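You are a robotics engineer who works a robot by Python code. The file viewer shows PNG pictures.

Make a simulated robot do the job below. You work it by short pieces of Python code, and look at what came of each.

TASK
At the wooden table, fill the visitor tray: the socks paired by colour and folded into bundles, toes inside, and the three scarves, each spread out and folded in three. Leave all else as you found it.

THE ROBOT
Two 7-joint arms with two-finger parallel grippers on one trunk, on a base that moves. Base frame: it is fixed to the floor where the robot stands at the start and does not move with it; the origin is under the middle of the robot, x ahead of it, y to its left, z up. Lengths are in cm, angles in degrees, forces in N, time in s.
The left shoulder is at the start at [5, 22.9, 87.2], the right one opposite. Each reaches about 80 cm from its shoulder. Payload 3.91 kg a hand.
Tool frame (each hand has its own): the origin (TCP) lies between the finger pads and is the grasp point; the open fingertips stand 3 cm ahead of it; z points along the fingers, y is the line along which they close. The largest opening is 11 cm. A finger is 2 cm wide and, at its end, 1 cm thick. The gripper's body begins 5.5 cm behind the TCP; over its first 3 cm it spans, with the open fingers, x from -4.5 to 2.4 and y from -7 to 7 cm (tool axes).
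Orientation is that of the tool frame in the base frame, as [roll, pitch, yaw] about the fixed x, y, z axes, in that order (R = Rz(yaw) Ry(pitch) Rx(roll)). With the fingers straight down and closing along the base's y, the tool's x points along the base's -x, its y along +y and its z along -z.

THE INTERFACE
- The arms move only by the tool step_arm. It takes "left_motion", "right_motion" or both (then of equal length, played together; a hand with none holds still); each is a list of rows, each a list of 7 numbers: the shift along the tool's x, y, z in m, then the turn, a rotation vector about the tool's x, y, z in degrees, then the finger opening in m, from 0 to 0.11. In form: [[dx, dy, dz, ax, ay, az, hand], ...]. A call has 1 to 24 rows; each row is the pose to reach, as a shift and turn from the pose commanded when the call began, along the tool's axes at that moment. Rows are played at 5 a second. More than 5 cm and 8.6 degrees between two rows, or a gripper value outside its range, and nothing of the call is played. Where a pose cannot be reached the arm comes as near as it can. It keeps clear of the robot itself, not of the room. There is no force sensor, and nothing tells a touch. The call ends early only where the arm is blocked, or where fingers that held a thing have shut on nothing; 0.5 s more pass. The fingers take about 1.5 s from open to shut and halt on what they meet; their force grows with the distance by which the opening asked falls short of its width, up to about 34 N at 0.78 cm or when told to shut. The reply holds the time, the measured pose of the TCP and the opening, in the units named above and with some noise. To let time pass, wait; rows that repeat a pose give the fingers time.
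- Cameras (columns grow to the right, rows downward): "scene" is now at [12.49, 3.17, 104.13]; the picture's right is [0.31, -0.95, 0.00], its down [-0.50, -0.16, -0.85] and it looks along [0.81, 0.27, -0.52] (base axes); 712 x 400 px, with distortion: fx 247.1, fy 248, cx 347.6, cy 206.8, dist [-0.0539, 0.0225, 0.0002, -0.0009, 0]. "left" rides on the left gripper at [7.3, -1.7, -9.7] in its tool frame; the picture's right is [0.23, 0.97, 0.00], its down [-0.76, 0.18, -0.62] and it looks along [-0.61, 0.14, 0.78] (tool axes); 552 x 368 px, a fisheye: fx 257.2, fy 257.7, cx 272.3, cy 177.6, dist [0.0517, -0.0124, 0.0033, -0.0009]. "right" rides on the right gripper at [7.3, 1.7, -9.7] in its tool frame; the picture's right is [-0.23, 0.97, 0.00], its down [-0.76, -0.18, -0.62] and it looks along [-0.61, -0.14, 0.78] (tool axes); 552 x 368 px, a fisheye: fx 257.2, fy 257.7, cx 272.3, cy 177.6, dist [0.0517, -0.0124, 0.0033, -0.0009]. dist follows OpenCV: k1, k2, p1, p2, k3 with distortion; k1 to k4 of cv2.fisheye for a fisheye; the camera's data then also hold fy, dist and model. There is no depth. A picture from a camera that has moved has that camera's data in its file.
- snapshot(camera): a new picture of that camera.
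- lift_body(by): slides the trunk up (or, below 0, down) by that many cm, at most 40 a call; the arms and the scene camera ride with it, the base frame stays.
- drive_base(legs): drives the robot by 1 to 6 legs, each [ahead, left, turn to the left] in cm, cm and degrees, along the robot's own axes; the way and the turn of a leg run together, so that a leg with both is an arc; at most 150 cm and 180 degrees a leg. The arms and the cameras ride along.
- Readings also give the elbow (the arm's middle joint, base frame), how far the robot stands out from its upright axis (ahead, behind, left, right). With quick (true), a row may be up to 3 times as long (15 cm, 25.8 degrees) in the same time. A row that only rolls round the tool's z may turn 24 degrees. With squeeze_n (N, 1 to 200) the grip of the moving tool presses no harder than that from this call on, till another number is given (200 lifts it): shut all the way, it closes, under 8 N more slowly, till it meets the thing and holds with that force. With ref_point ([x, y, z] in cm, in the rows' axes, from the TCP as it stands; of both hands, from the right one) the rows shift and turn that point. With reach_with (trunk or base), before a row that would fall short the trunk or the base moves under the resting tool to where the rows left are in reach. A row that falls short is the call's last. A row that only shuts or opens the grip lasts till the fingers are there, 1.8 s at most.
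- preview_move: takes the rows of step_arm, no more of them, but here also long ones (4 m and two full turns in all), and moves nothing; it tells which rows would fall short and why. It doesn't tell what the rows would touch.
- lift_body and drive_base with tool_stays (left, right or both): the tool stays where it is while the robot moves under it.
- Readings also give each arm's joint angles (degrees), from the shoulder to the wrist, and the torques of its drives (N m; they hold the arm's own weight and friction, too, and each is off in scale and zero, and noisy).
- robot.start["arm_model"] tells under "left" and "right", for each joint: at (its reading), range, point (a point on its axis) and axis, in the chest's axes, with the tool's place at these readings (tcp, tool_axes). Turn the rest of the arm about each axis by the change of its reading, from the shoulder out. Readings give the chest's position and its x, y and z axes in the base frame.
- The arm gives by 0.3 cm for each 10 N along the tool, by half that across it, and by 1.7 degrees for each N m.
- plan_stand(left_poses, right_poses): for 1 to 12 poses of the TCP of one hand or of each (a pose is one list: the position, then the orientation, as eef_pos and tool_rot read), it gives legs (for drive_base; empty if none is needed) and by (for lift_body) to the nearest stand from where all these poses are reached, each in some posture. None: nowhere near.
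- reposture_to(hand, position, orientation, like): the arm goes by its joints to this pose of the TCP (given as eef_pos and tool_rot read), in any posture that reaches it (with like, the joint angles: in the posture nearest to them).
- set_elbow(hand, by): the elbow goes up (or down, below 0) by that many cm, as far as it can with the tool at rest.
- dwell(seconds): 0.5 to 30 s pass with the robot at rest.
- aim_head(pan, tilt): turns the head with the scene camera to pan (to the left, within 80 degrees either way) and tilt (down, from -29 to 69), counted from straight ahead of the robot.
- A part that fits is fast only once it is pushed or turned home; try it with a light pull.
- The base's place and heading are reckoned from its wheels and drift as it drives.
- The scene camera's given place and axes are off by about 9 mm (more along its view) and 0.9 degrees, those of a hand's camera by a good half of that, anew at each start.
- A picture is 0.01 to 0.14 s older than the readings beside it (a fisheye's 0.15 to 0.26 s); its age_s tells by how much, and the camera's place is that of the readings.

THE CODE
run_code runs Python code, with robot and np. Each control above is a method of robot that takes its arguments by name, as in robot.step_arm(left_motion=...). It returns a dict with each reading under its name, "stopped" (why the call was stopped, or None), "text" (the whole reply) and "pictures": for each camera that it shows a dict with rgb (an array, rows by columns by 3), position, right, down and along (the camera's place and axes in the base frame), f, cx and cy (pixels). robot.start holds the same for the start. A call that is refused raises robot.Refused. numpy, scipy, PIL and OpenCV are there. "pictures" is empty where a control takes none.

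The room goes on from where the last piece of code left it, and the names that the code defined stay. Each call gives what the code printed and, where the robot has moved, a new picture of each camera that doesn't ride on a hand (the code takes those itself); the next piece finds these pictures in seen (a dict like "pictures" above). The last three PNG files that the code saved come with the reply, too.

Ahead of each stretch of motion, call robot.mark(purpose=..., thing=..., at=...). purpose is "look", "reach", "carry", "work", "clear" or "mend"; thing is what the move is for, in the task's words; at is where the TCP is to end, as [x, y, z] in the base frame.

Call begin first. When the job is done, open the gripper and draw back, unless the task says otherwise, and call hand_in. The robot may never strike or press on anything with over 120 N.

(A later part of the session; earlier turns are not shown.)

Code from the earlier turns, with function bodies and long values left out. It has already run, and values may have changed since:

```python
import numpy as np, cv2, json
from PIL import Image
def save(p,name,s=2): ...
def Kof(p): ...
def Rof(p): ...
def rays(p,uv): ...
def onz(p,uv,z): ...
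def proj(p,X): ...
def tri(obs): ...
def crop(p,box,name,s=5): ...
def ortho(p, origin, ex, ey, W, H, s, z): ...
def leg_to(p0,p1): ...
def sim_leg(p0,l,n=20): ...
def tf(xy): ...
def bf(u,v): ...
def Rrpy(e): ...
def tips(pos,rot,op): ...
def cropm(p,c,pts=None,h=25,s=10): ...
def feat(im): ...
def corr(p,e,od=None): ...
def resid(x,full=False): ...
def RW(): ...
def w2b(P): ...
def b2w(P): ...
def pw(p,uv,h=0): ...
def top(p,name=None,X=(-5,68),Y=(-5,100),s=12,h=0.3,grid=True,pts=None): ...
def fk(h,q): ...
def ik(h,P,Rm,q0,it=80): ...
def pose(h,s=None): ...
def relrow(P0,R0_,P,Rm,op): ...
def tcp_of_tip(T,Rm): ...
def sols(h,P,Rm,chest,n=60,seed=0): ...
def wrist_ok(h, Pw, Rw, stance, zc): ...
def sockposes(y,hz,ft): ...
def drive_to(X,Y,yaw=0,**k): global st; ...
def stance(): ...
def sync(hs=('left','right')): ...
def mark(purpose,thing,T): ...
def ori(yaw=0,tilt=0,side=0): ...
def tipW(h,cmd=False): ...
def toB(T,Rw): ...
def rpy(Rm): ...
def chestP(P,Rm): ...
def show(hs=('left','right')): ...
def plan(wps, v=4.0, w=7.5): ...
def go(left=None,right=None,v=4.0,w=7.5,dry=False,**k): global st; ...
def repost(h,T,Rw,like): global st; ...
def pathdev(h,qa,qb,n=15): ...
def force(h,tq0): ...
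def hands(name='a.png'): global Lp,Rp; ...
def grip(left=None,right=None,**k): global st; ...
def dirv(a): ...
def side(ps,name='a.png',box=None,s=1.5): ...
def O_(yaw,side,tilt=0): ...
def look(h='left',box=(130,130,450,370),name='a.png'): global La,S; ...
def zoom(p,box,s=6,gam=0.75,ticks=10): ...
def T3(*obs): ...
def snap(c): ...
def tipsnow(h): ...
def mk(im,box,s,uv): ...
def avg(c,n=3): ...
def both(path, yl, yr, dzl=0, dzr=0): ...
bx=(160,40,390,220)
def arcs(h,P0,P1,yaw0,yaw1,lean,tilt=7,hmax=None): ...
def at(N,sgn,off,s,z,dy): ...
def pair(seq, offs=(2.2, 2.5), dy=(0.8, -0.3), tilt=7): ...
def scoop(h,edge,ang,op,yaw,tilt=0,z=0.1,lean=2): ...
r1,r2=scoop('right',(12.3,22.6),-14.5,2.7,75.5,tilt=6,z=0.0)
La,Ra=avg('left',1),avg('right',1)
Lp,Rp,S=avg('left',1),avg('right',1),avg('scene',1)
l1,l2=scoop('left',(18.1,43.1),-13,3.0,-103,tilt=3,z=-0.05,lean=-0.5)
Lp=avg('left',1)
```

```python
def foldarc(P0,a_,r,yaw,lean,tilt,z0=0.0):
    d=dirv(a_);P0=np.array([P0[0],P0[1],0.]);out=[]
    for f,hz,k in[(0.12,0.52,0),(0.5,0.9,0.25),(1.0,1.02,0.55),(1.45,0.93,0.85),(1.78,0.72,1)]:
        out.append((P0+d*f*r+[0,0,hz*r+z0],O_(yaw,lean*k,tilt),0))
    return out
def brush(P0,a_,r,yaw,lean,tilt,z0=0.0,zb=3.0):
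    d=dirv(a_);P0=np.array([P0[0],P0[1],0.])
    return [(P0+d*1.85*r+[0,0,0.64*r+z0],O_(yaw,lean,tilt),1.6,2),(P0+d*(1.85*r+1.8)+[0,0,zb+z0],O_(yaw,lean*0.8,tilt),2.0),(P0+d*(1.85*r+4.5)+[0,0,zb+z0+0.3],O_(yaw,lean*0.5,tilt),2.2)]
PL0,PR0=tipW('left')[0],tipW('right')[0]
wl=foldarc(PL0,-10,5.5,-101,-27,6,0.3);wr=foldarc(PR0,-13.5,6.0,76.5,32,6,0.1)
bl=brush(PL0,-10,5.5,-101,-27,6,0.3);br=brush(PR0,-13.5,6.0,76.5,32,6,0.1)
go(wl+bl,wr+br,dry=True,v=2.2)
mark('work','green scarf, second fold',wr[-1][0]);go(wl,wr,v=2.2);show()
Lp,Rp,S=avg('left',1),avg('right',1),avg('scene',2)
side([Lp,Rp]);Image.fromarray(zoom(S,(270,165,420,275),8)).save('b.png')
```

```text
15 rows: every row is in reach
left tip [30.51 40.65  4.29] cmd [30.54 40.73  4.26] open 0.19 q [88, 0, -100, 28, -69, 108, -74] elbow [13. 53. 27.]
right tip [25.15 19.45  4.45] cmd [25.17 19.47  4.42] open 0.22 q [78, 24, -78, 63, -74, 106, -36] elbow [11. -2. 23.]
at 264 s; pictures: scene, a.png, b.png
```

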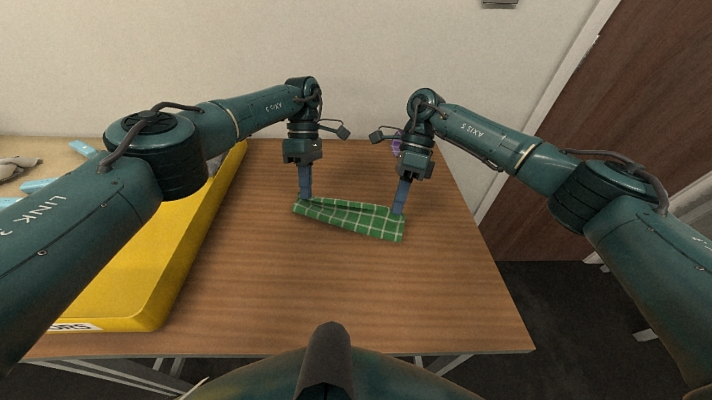

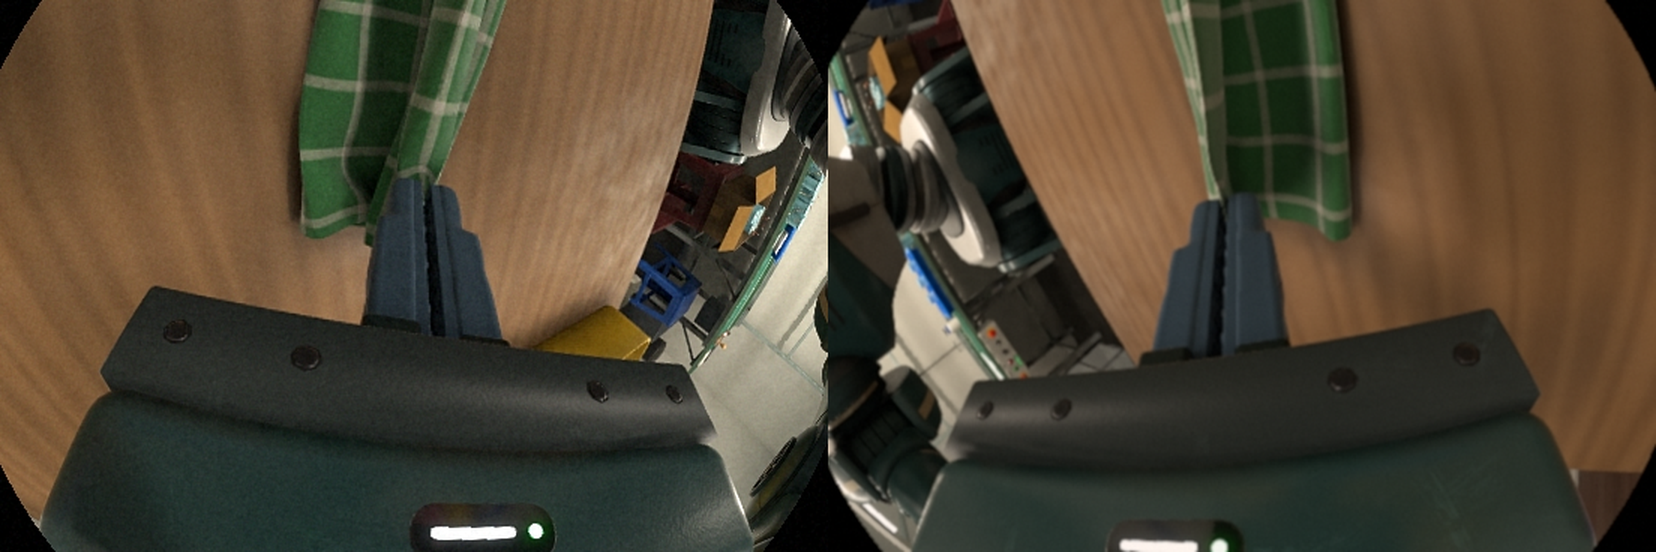

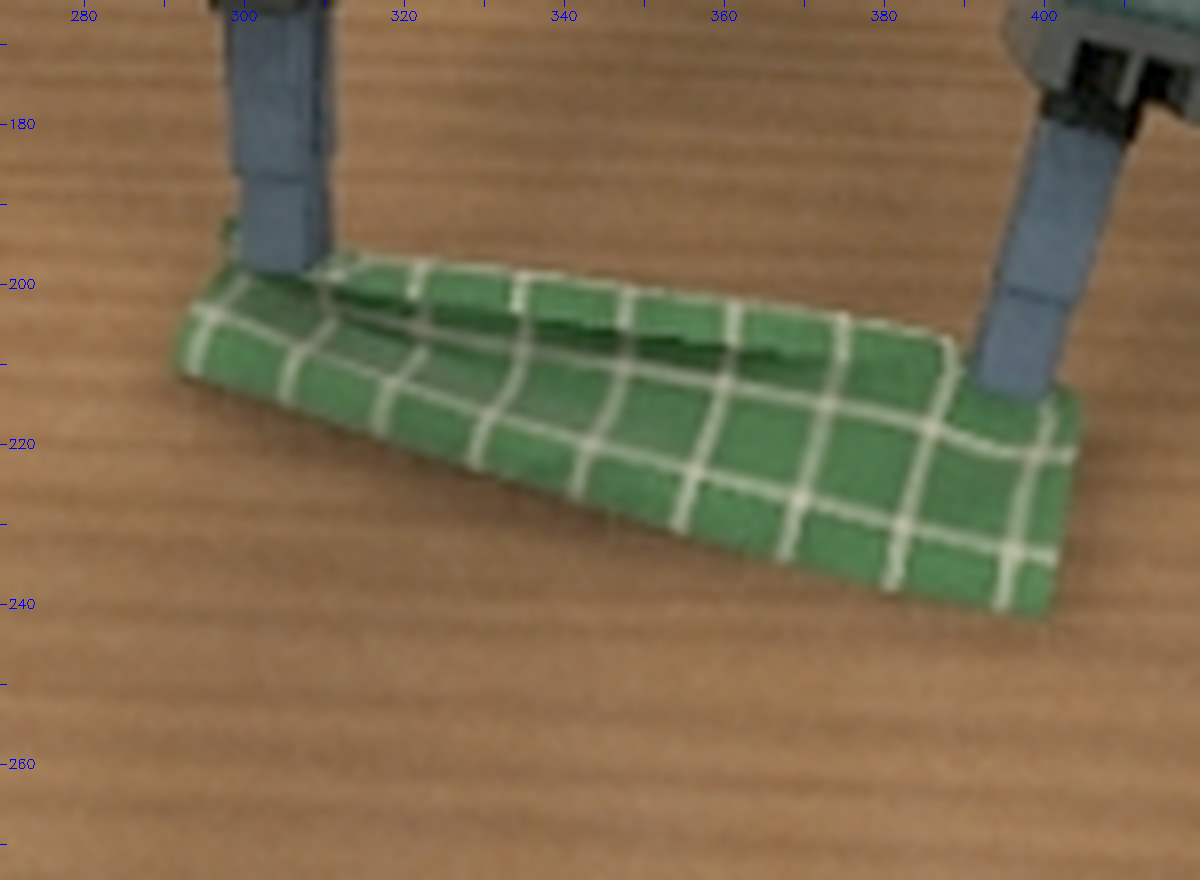

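```python
print(pw(S,[(291,212),(400,242)],0.8))
bl2=bl+[(bl[-1][0]+[0.5,1.5,4],O_(-101,0,8),3)];br2=br+[(br[-1][0]+[0.5,-1,4],O_(76.5,0,8),3)]
mark('clear','green scarf',br2[-1][0]);go(bl2,br2,v=2.2);show()
Lp,Rp,S=avg('left',1),avg('right',1),avg('scene',2)
Image.fromarray(np.hstack([top(p,X=(14,44),Y=(12,48),s=17,h=0.8) for p in(S,Lp,Rp)])).save('a.png');side([Lp,Rp],'b.png')
```

```text
[[28.87 43.25  0.8 ]
 [20.44 18.86  0.8 ]]
left tip [35.84 41.39  7.61] cmd [35.85 41.38  7.6 ] open 2.94 q [95, 18, -99, 60, -75, 82, -61] elbow [12. 62. 31.]
right tip [30.45 17.23  7.38] cmd [30.46 17.32  7.4 ] open 2.94 q [84, 35, -79, 85, -92, 90, -26] elbow [ 9. -7. 26.]
at 266 s; pictures: scene, a.png, b.png
```

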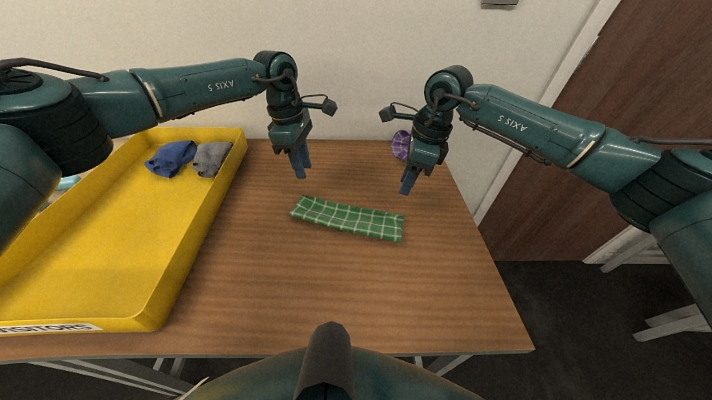

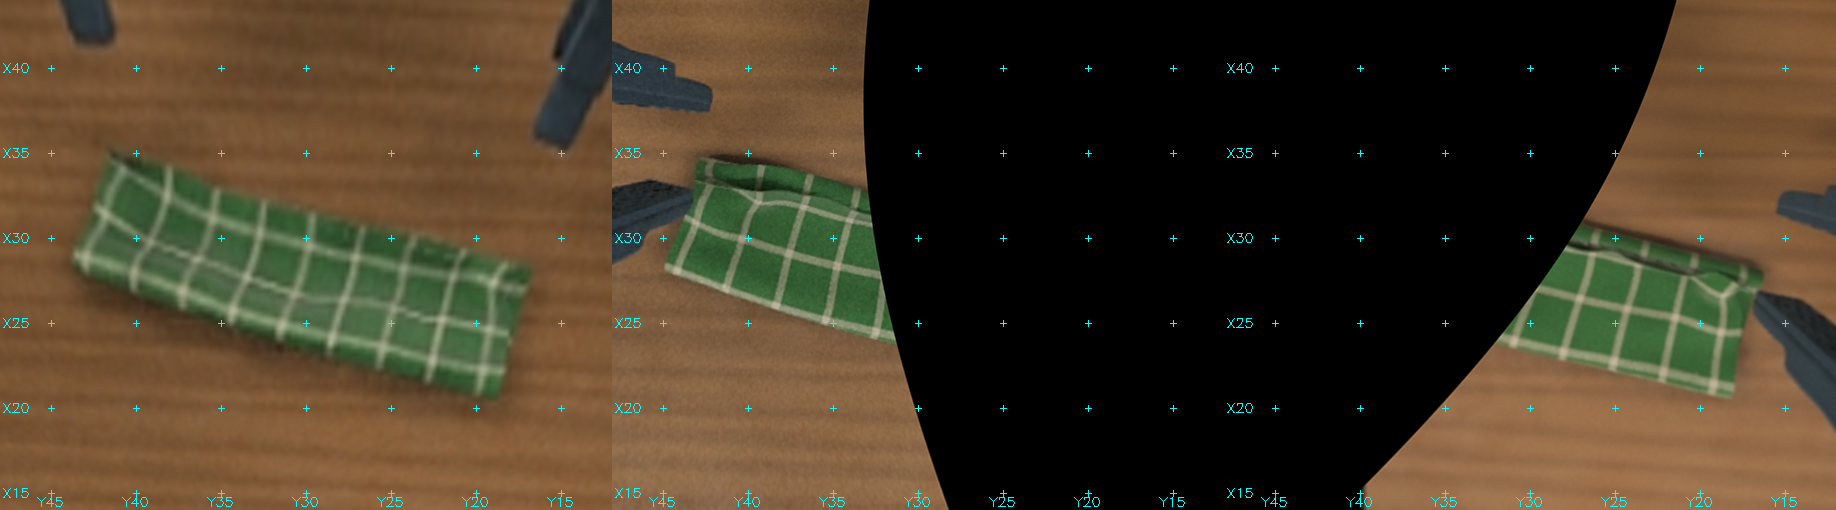

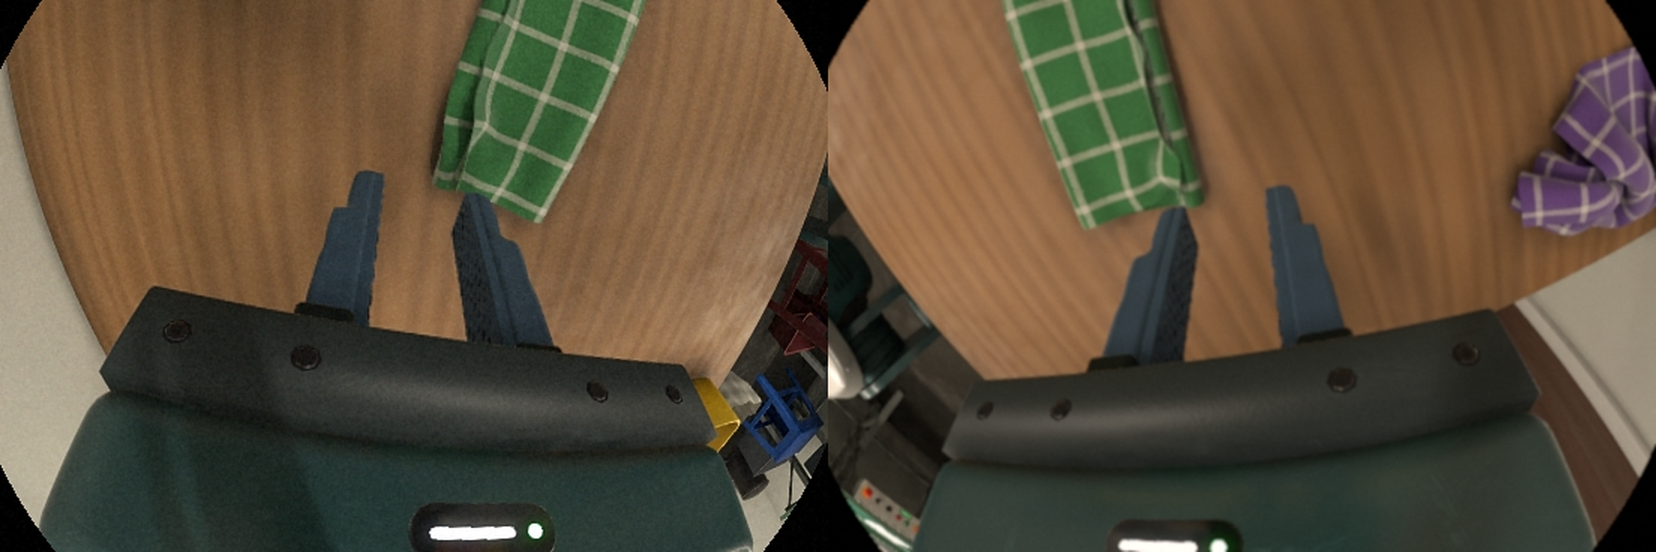

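```python
Rs=O_(-106,0,0)
wl=[((30,33,7),Rs,8),((28.1,31,3.5),Rs,9.5)];wr=[((36,9,13),O_(45,0,15),3.5),((42,6,14),O_(15,0,28),3.5)]
go(wl,wr,dry=True)
mark('reach','green scarf, folded',wl[-1][0]);go(wl,wr);show()
Lp,Rp,S=avg('left',1),avg('right',2),avg('scene',2)
Image.fromarray(top(Lp,X=(16,40),Y=(16,46),s=26,h=0.8,pts=[(28.1,31),np.array([28.1,31,0])+4.75*dirv(-16),np.array([28.1,31,0])-4.75*dirv(-16)])).save('a.png');side([Lp,Rp],'b.png')
```

```text
10 rows: every row is in reach
left tip [27.98 30.95  3.55] cmd [28.1 31.   3.5] open 9.52 q [95, 7, -103, 73, -81, 80, -42] elbow [13. 57. 31.]
right tip [42.    5.9  14.01] cmd [42.  6. 14.] open 3.56 q [87, 44, -76, 77, -103, 74, 18] elbow [  6. -11.  28.]
at 269 s; pictures: scene, a.png, b.png
```

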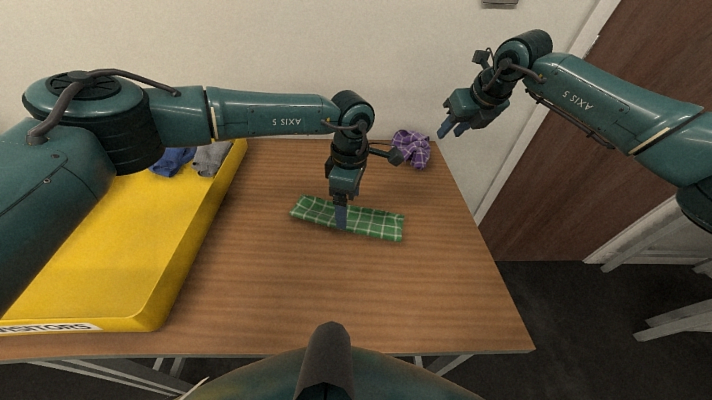

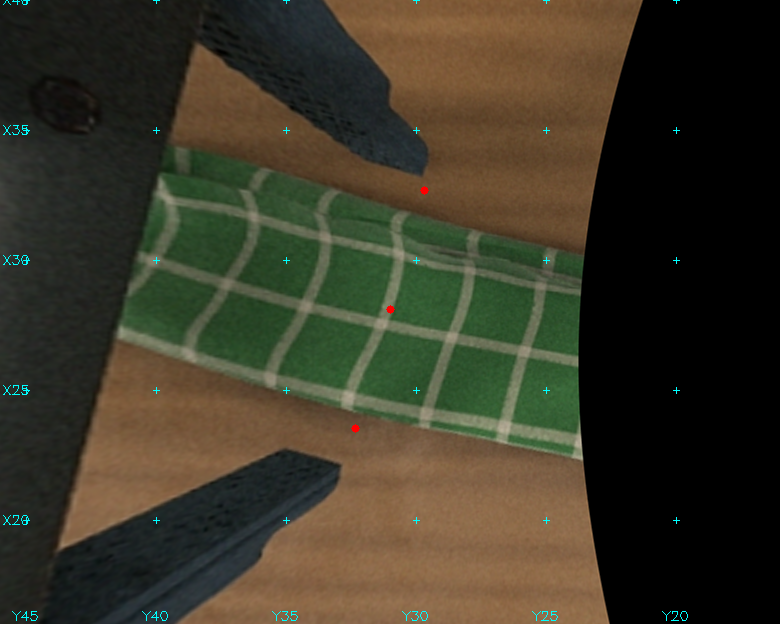

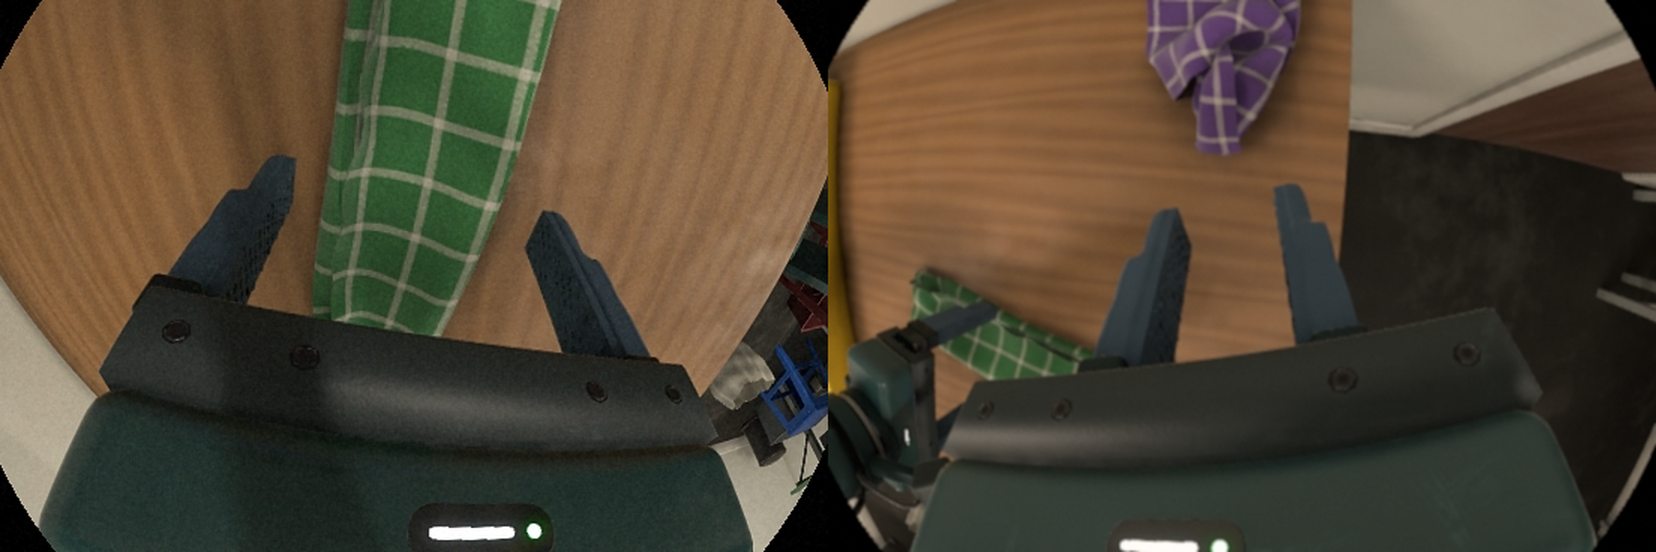

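```python
mark('work','green scarf, folded',(27.8,31.2,0.25))
go([((27.8,31.2,0.25),Rs,9.3,3)]);grip(left=2.5);show(['left'])
Lp,Rp,S=avg('left',1),avg('right',1),avg('scene',2)
Image.fromarray(np.hstack([zoom(Lp,(160,0,420,230),3),cv2.resize(zoom(S,(280,170,420,260),8),(1073,690))])).save('a.png')
```

```text
left tip [27.75 31.22  0.26] cmd [27.8  31.2   0.25] open 2.29 q [93, 7, -106, 73, -83, 76, -41] elbow [13. 57. 29.]
at 271 s; pictures: scene, a.png
```

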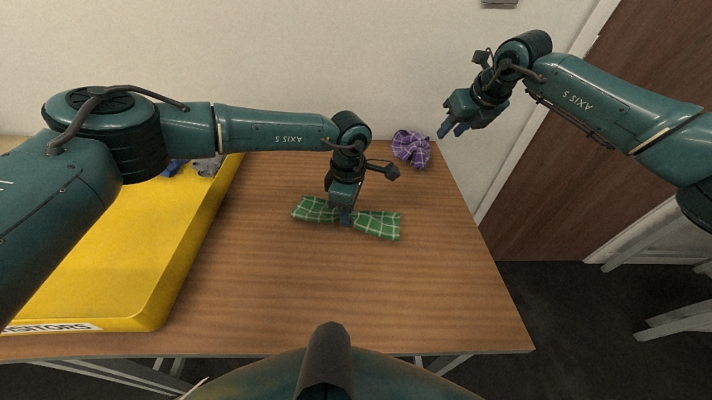

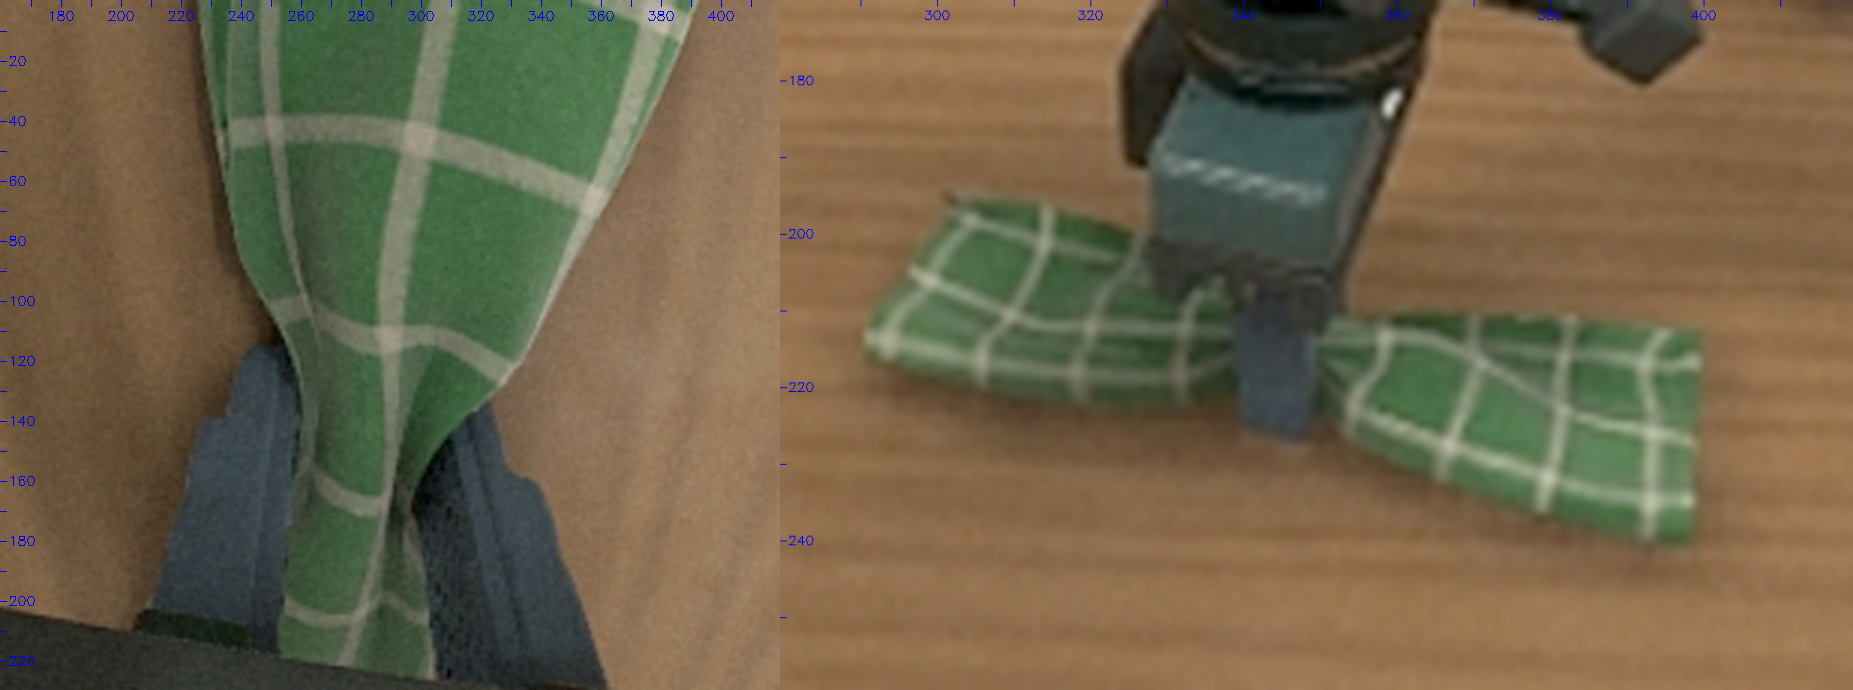

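```python
grip(left=1.7)
mark('carry','green scarf, folded',(28,33,7))
go([((27.8,31.3,3),Rs,1.7,2),((28,33,7),Rs,1.7,2)]);show(['left'])
Lp,Rp,S=avg('left',1),avg('right',1),avg('scene',2)
Image.fromarray(np.hstack([zoom(Lp,(160,0,420,230),3),cv2.resize(zoom(S,(260,150,420,253),7),(1073,690))])).save('a.png');save(Rp,'b.png')
```

```text
left tip [27.94 33.04  7.11] cmd [28. 33.  7.] open 1.61 q [99, 11, -102, 76, -79, 82, -42] elbow [13. 59. 33.]
at 274 s; pictures: scene, a.png, b.png
```

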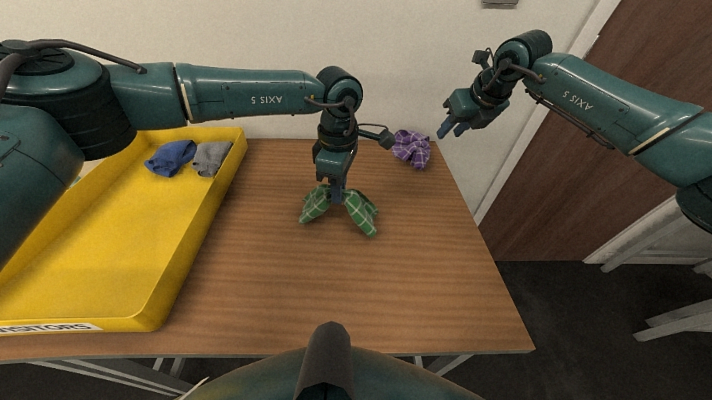

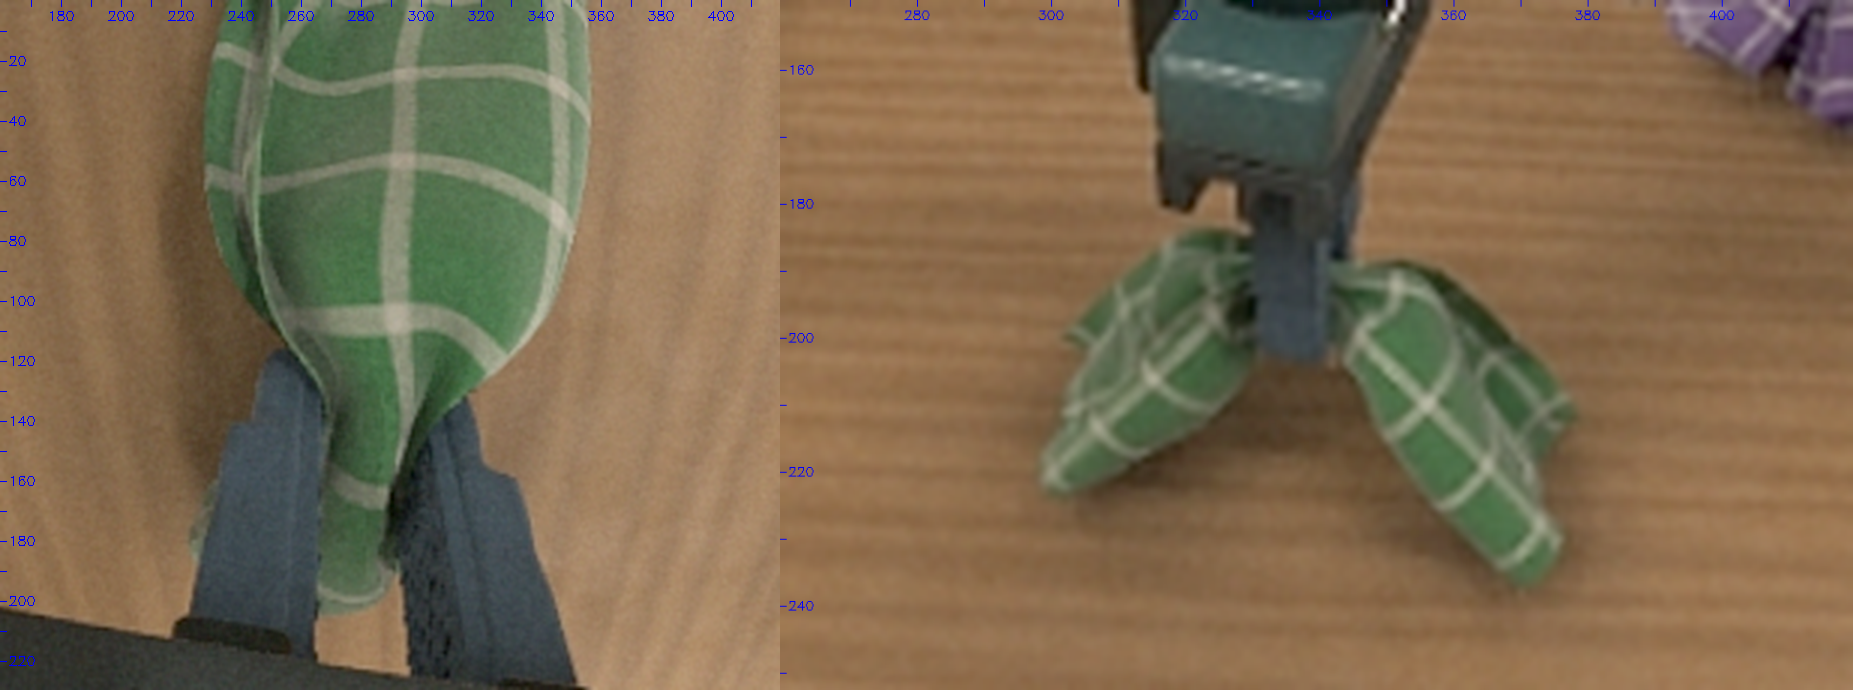

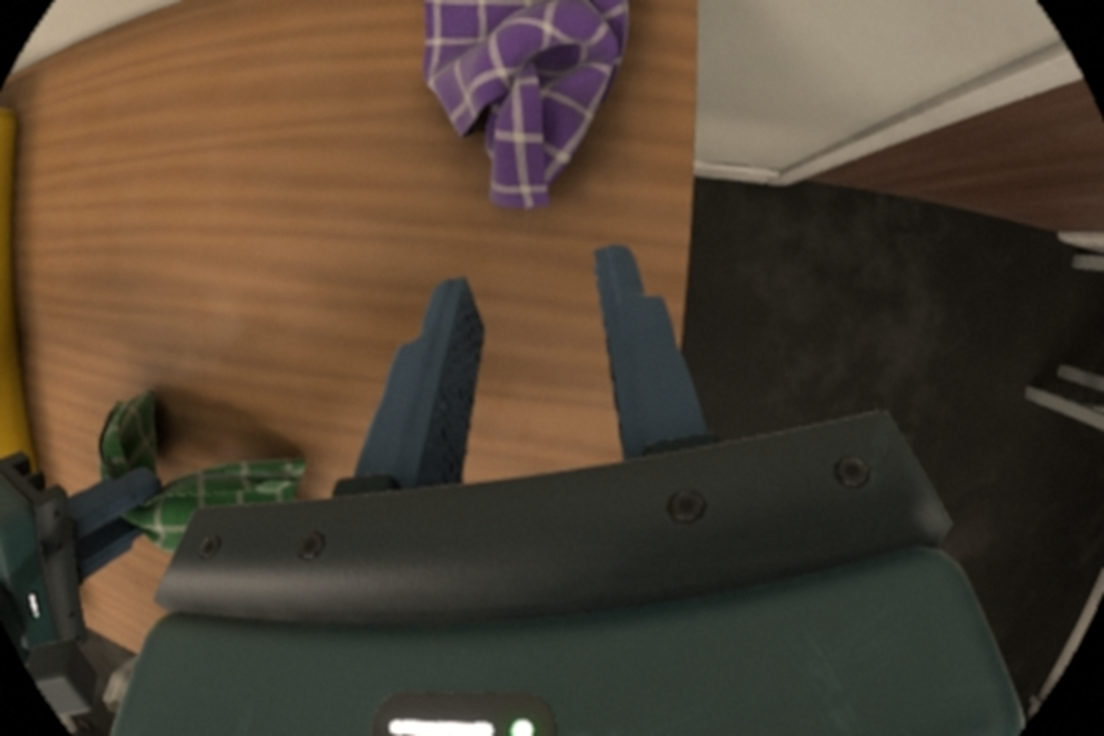

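```python
w=[((29,38,15),O_(-100,0,-3),1.7),((32,54,20),O_(-93,0,-10),1.7),((34.5,72,19),O_(-90,0,-20),1.7)]
go(w,dry=True)
mark('carry','green scarf, folded',w[-1][0]);go(w,v=3.2);show(['left'])
Lp,S=avg('left',1),avg('scene',2)
Image.fromarray(np.hstack([cv2.resize(Lp['rgb'],(1035,690)),cv2.resize(zoom(S,(70,60,270,250),4),(726,690))])).save('a.png')
```

```text
13 rows: every row is in reach
left tip [34.49 71.98 19.08] cmd [34.5 72.  19. ] open 1.61 q [114, 40, -112, 63, -90, 99, -72] elbow [ 6. 73. 38.]
at 278 s; pictures: scene, a.png
```

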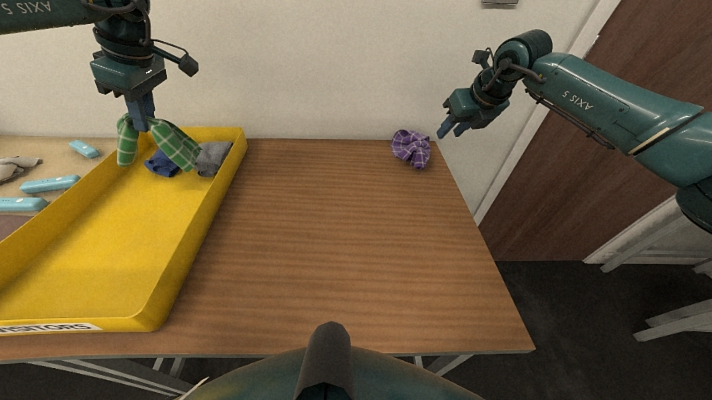

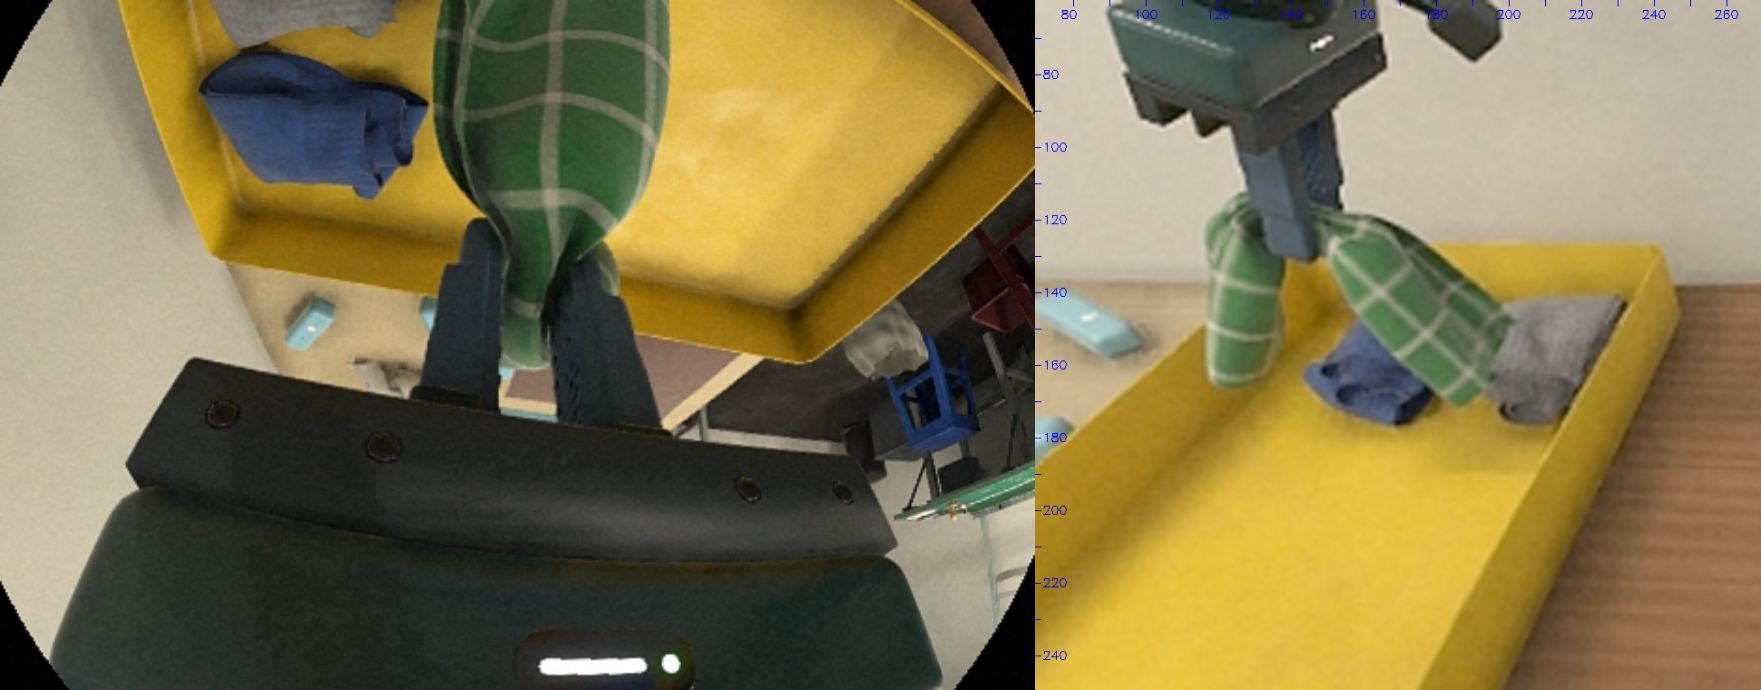

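```python
def onX(p,uv,X):
    d=rays(p,uv)@RW();o=b2w(p['position']);t=(X-o[0])/d[:,0];return o+d*t[:,None]
print('left end',onX(S,[(122,166)],31),onX(S,[(128,160)],34.5));print('right end',onX(S,[(187,171)],31),onX(S,[(202,147)],38));print('tips',onX(S,[(141,129)],33))
print('tray floor corners',pw(S,[(165,147),(232,147)],0.3), 'right wall base',pw(S,[(160,330),(247,147)],0),'rim',pw(S,[(143,127),(241,127),(130,316)],7))
print('socks near ends',pw(S,[(170,176),(208,176)],0.5))
```

```text
left end [[31.   77.46 12.18]] [[34.5  78.95 11.2 ]]
right end [[31.   64.28 10.99]] [[38.   63.34 12.4 ]]
tips [[33.   70.4  19.56]]
tray floor corners [[56.77 87.48  0.3 ]
 [56.97 66.18  0.3 ]] right wall base [[ 2.8  61.36  0.  ]
 [57.49 61.64  0.  ]] rim [[57.   90.84  7.  ]
 [57.32 61.57  7.  ]
 [ 2.52 61.82  7.  ]]
socks near ends [[42.14 78.55  0.5 ]
 [42.25 68.07  0.5 ]]
at 278 s; pictures: none, as the robot has not moved
```

```python
w=[((29,76.5,13),O_(-90,0,-18),1.7),((28.5,77.2,8.5),O_(-90,0,-16),1.7),((31.5,77.2,5.2),O_(-90,0,-12),1.7),((34,77.2,2.6),O_(-90,0,-8),1.7),((35.2,77.2,1.0),O_(-90,0,-6),1.7,2)]
go(w,dry=True)
mark('carry','green scarf, folded',w[-1][0]);go(w,v=2.5);show(['left'])
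Lp,S=avg('left',1),avg('scene',2)
Image.fromarray(np.hstack([cv2.resize(Lp['rgb'],(1035,690)),cv2.resize(zoom(S,(70,90,250,250),5),(776,690))])).save('a.png')
```

```text
10 rows: every row is in reach
left tip [35.2  77.15  1.04] cmd [35.2 77.2  1. ] open 1.61 q [93, 45, -111, 51, -82, 78, -84] elbow [ 6. 75. 29.]
at 281 s; pictures: scene, a.png
```

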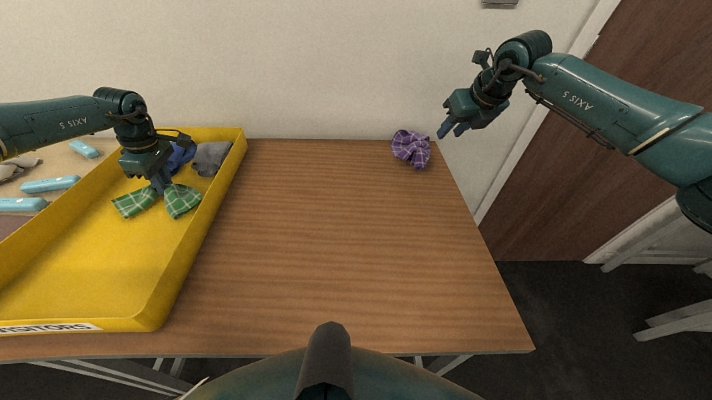

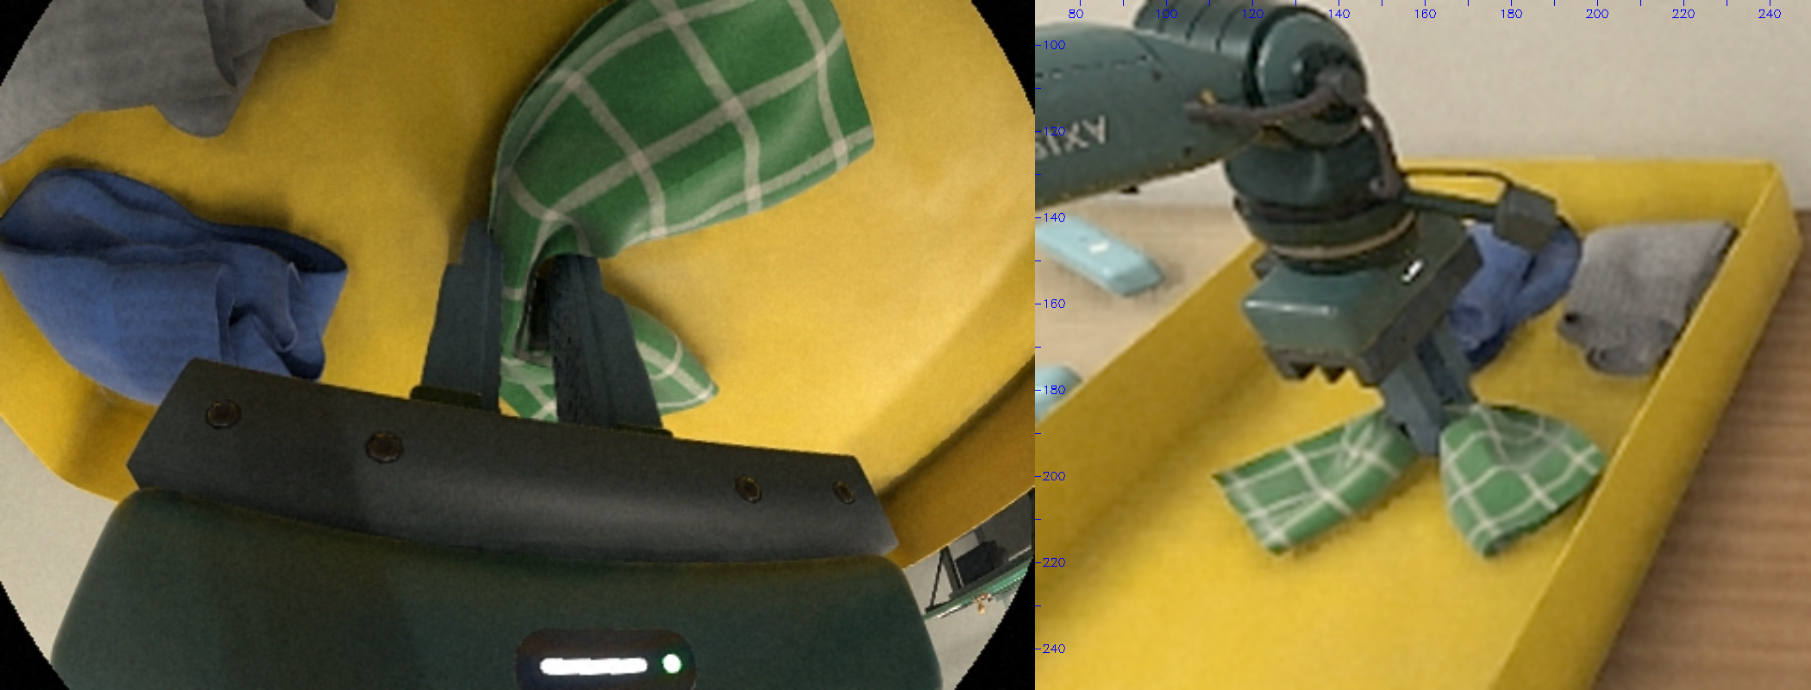

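```python
print(pw(S,[(110,200),(125,218),(175,218),(202,196)],0.8))
mark('mend','green scarf, folded',(30.5,77.2,0.8))
go([((30.5,77.2,0.8),O_(-90,0,-3),1.7,5)]);show(['left'])
Lp,S=avg('left',1),avg('scene',2)
Image.fromarray(np.hstack([cv2.resize(Lp['rgb'],(1035,690)),cv2.resize(zoom(S,(70,90,250,250),5),(776,690))])).save('a.png');top(S,'b.png',X=(15,50),Y=(58,94),s=20,h=0.8)
```

```text
[[32.38 88.46  0.8 ]
 [26.57 81.2   0.8 ]
 [26.72 69.68  0.8 ]
 [34.07 66.33  0.8 ]]
left tip [30.5  77.24  0.98] cmd [30.5 77.2  0.8] open 1.61 q [96, 56, -111, 68, -84, 77, -78] elbow [ 1. 79. 30.]
at 282 s; pictures: scene, a.png, b.png
```

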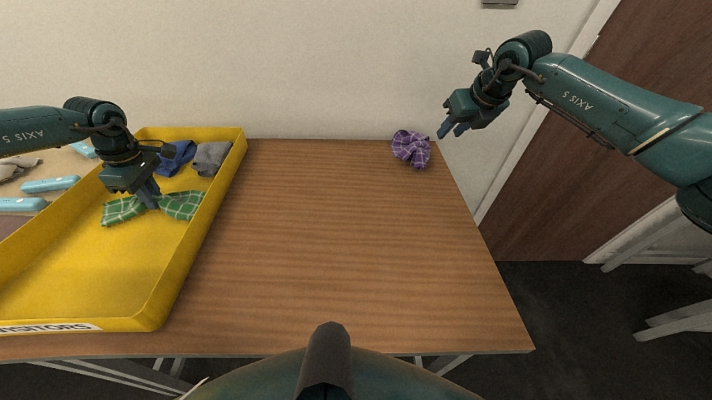

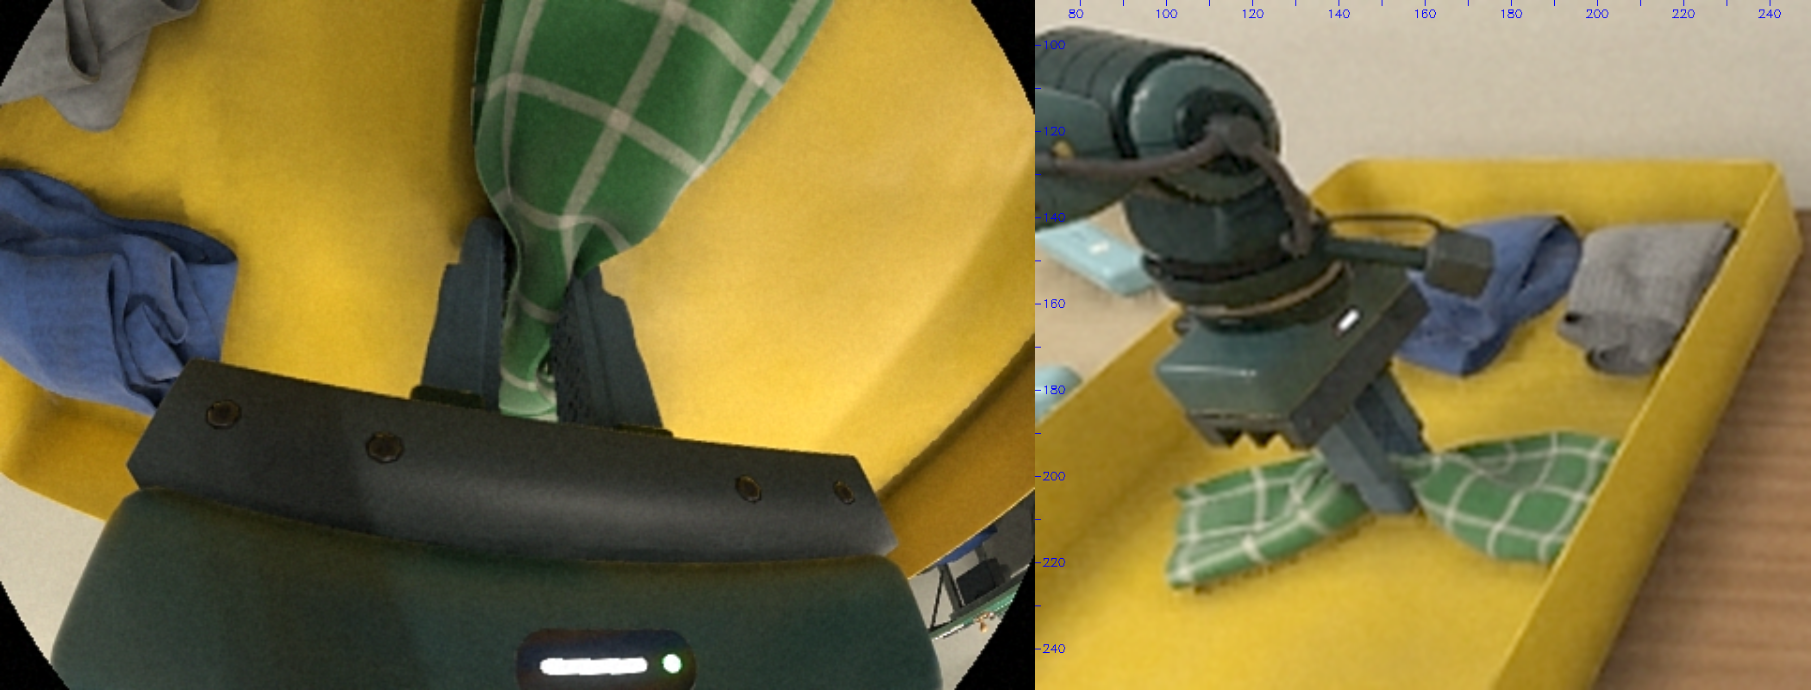

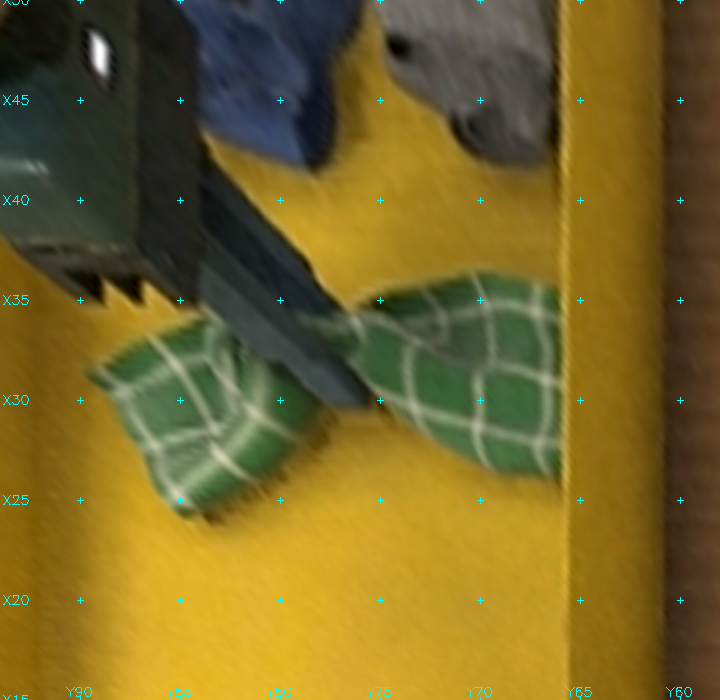

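```python
mark('clear','green scarf, folded',(29,77,12))
Rq=O_(-83,0,-1)
go([((28.8,77.0,0.9),Rq,1.7,3),((28.8,77.0,1.0),Rq,9.5,6),((28.8,77,5),Rq,9.5),((28,76,14),O_(-85,0,0),9)]);show(['left'])
Lp,S=avg('left',1),avg('scene',2)
Image.fromarray(np.hstack([cv2.resize(Lp['rgb'],(1035,690)),top(Lp,X=(15,45),Y=(60,92),s=23,h=0.8)])).save('a.png');top(S,'b.png',X=(15,50),Y=(58,94),s=20,h=0.8)
```

```text
left tip [27.99 76.02 14.19] cmd [28. 76. 14.] open 8.9 q [111, 61, -107, 75, -81, 94, -72] elbow [-2. 81. 34.]
at 291 s; pictures: scene, a.png, b.png
```

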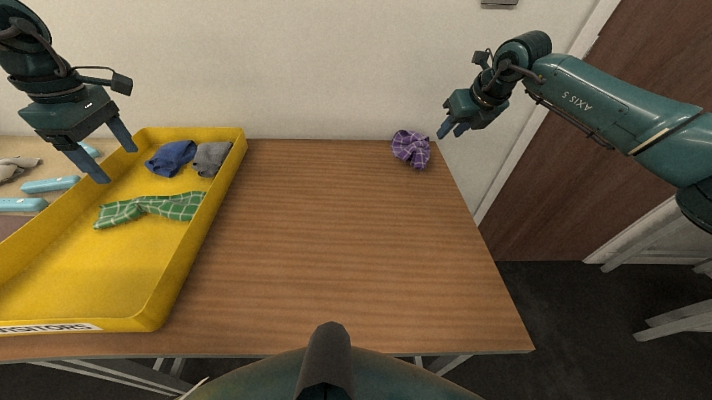

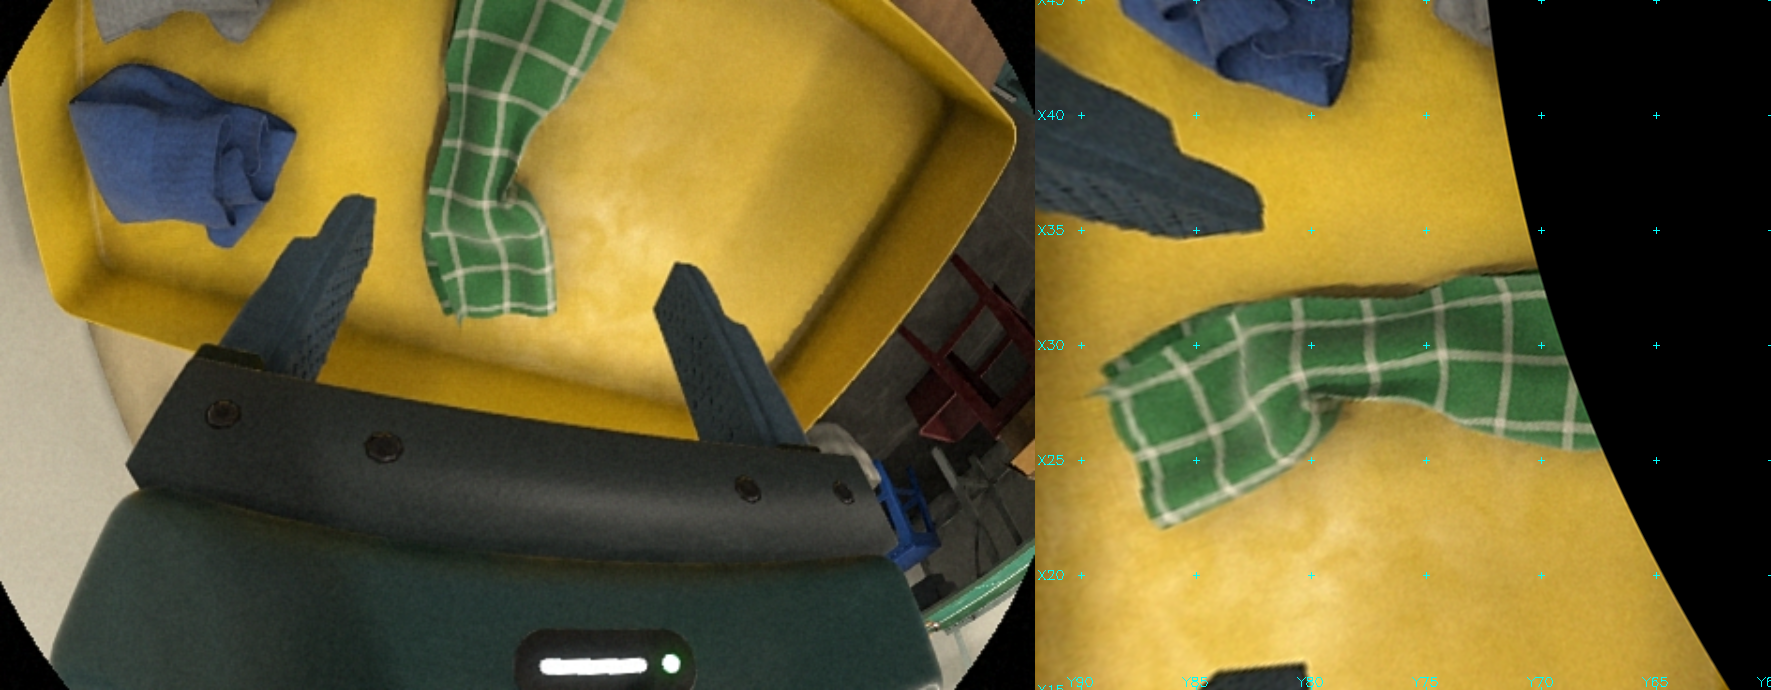

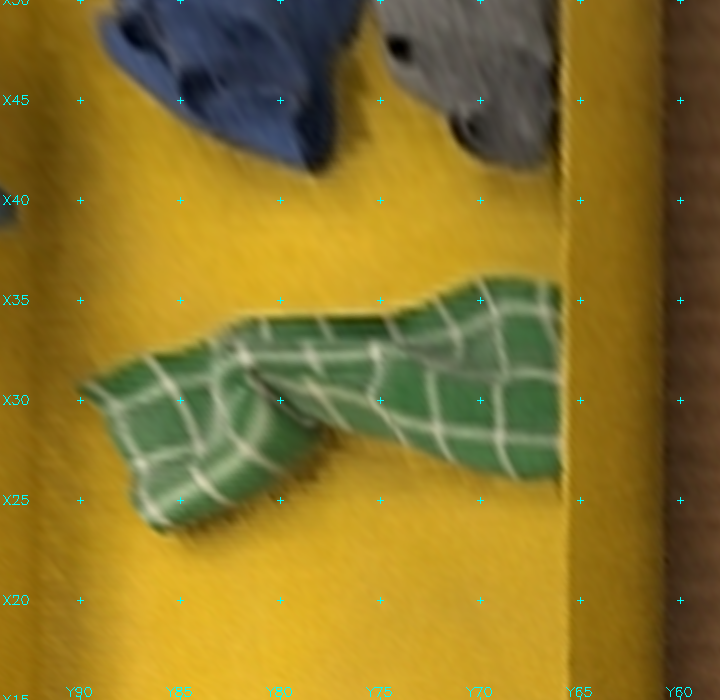

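```python
Rq=O_(-12,0,0)
w=[((21,82,9),O_(-35,0,0),5),((19.8,85.2,3),Rq,3.5),((20.2,85.3,1.1),Rq,3.5,2),((23.5,85.7,1.1),O_(-5,0,0),3.5,3),((26.2,85.8,1.1),O_(0,0,0),3.5,3)]
go(w,dry=True)
mark('mend','green scarf, folded',w[-1][0]);go(w);show(['left'])
Lp,S=avg('left',1),avg('scene',2)
Image.fromarray(np.hstack([cv2.resize(Lp['rgb'],(1035,690)),top(S,X=(15,45),Y=(60,92),s=23,h=0.8)])).save('a.png')
```

```text
19 rows: every row is in reach
left tip [26.22 85.78  1.27] cmd [26.2 85.8  1.1] open 3.6 q [99, 65, -115, 64, -79, 77, -3] elbow [-3. 82. 30.]
at 295 s; pictures: scene, a.png
```

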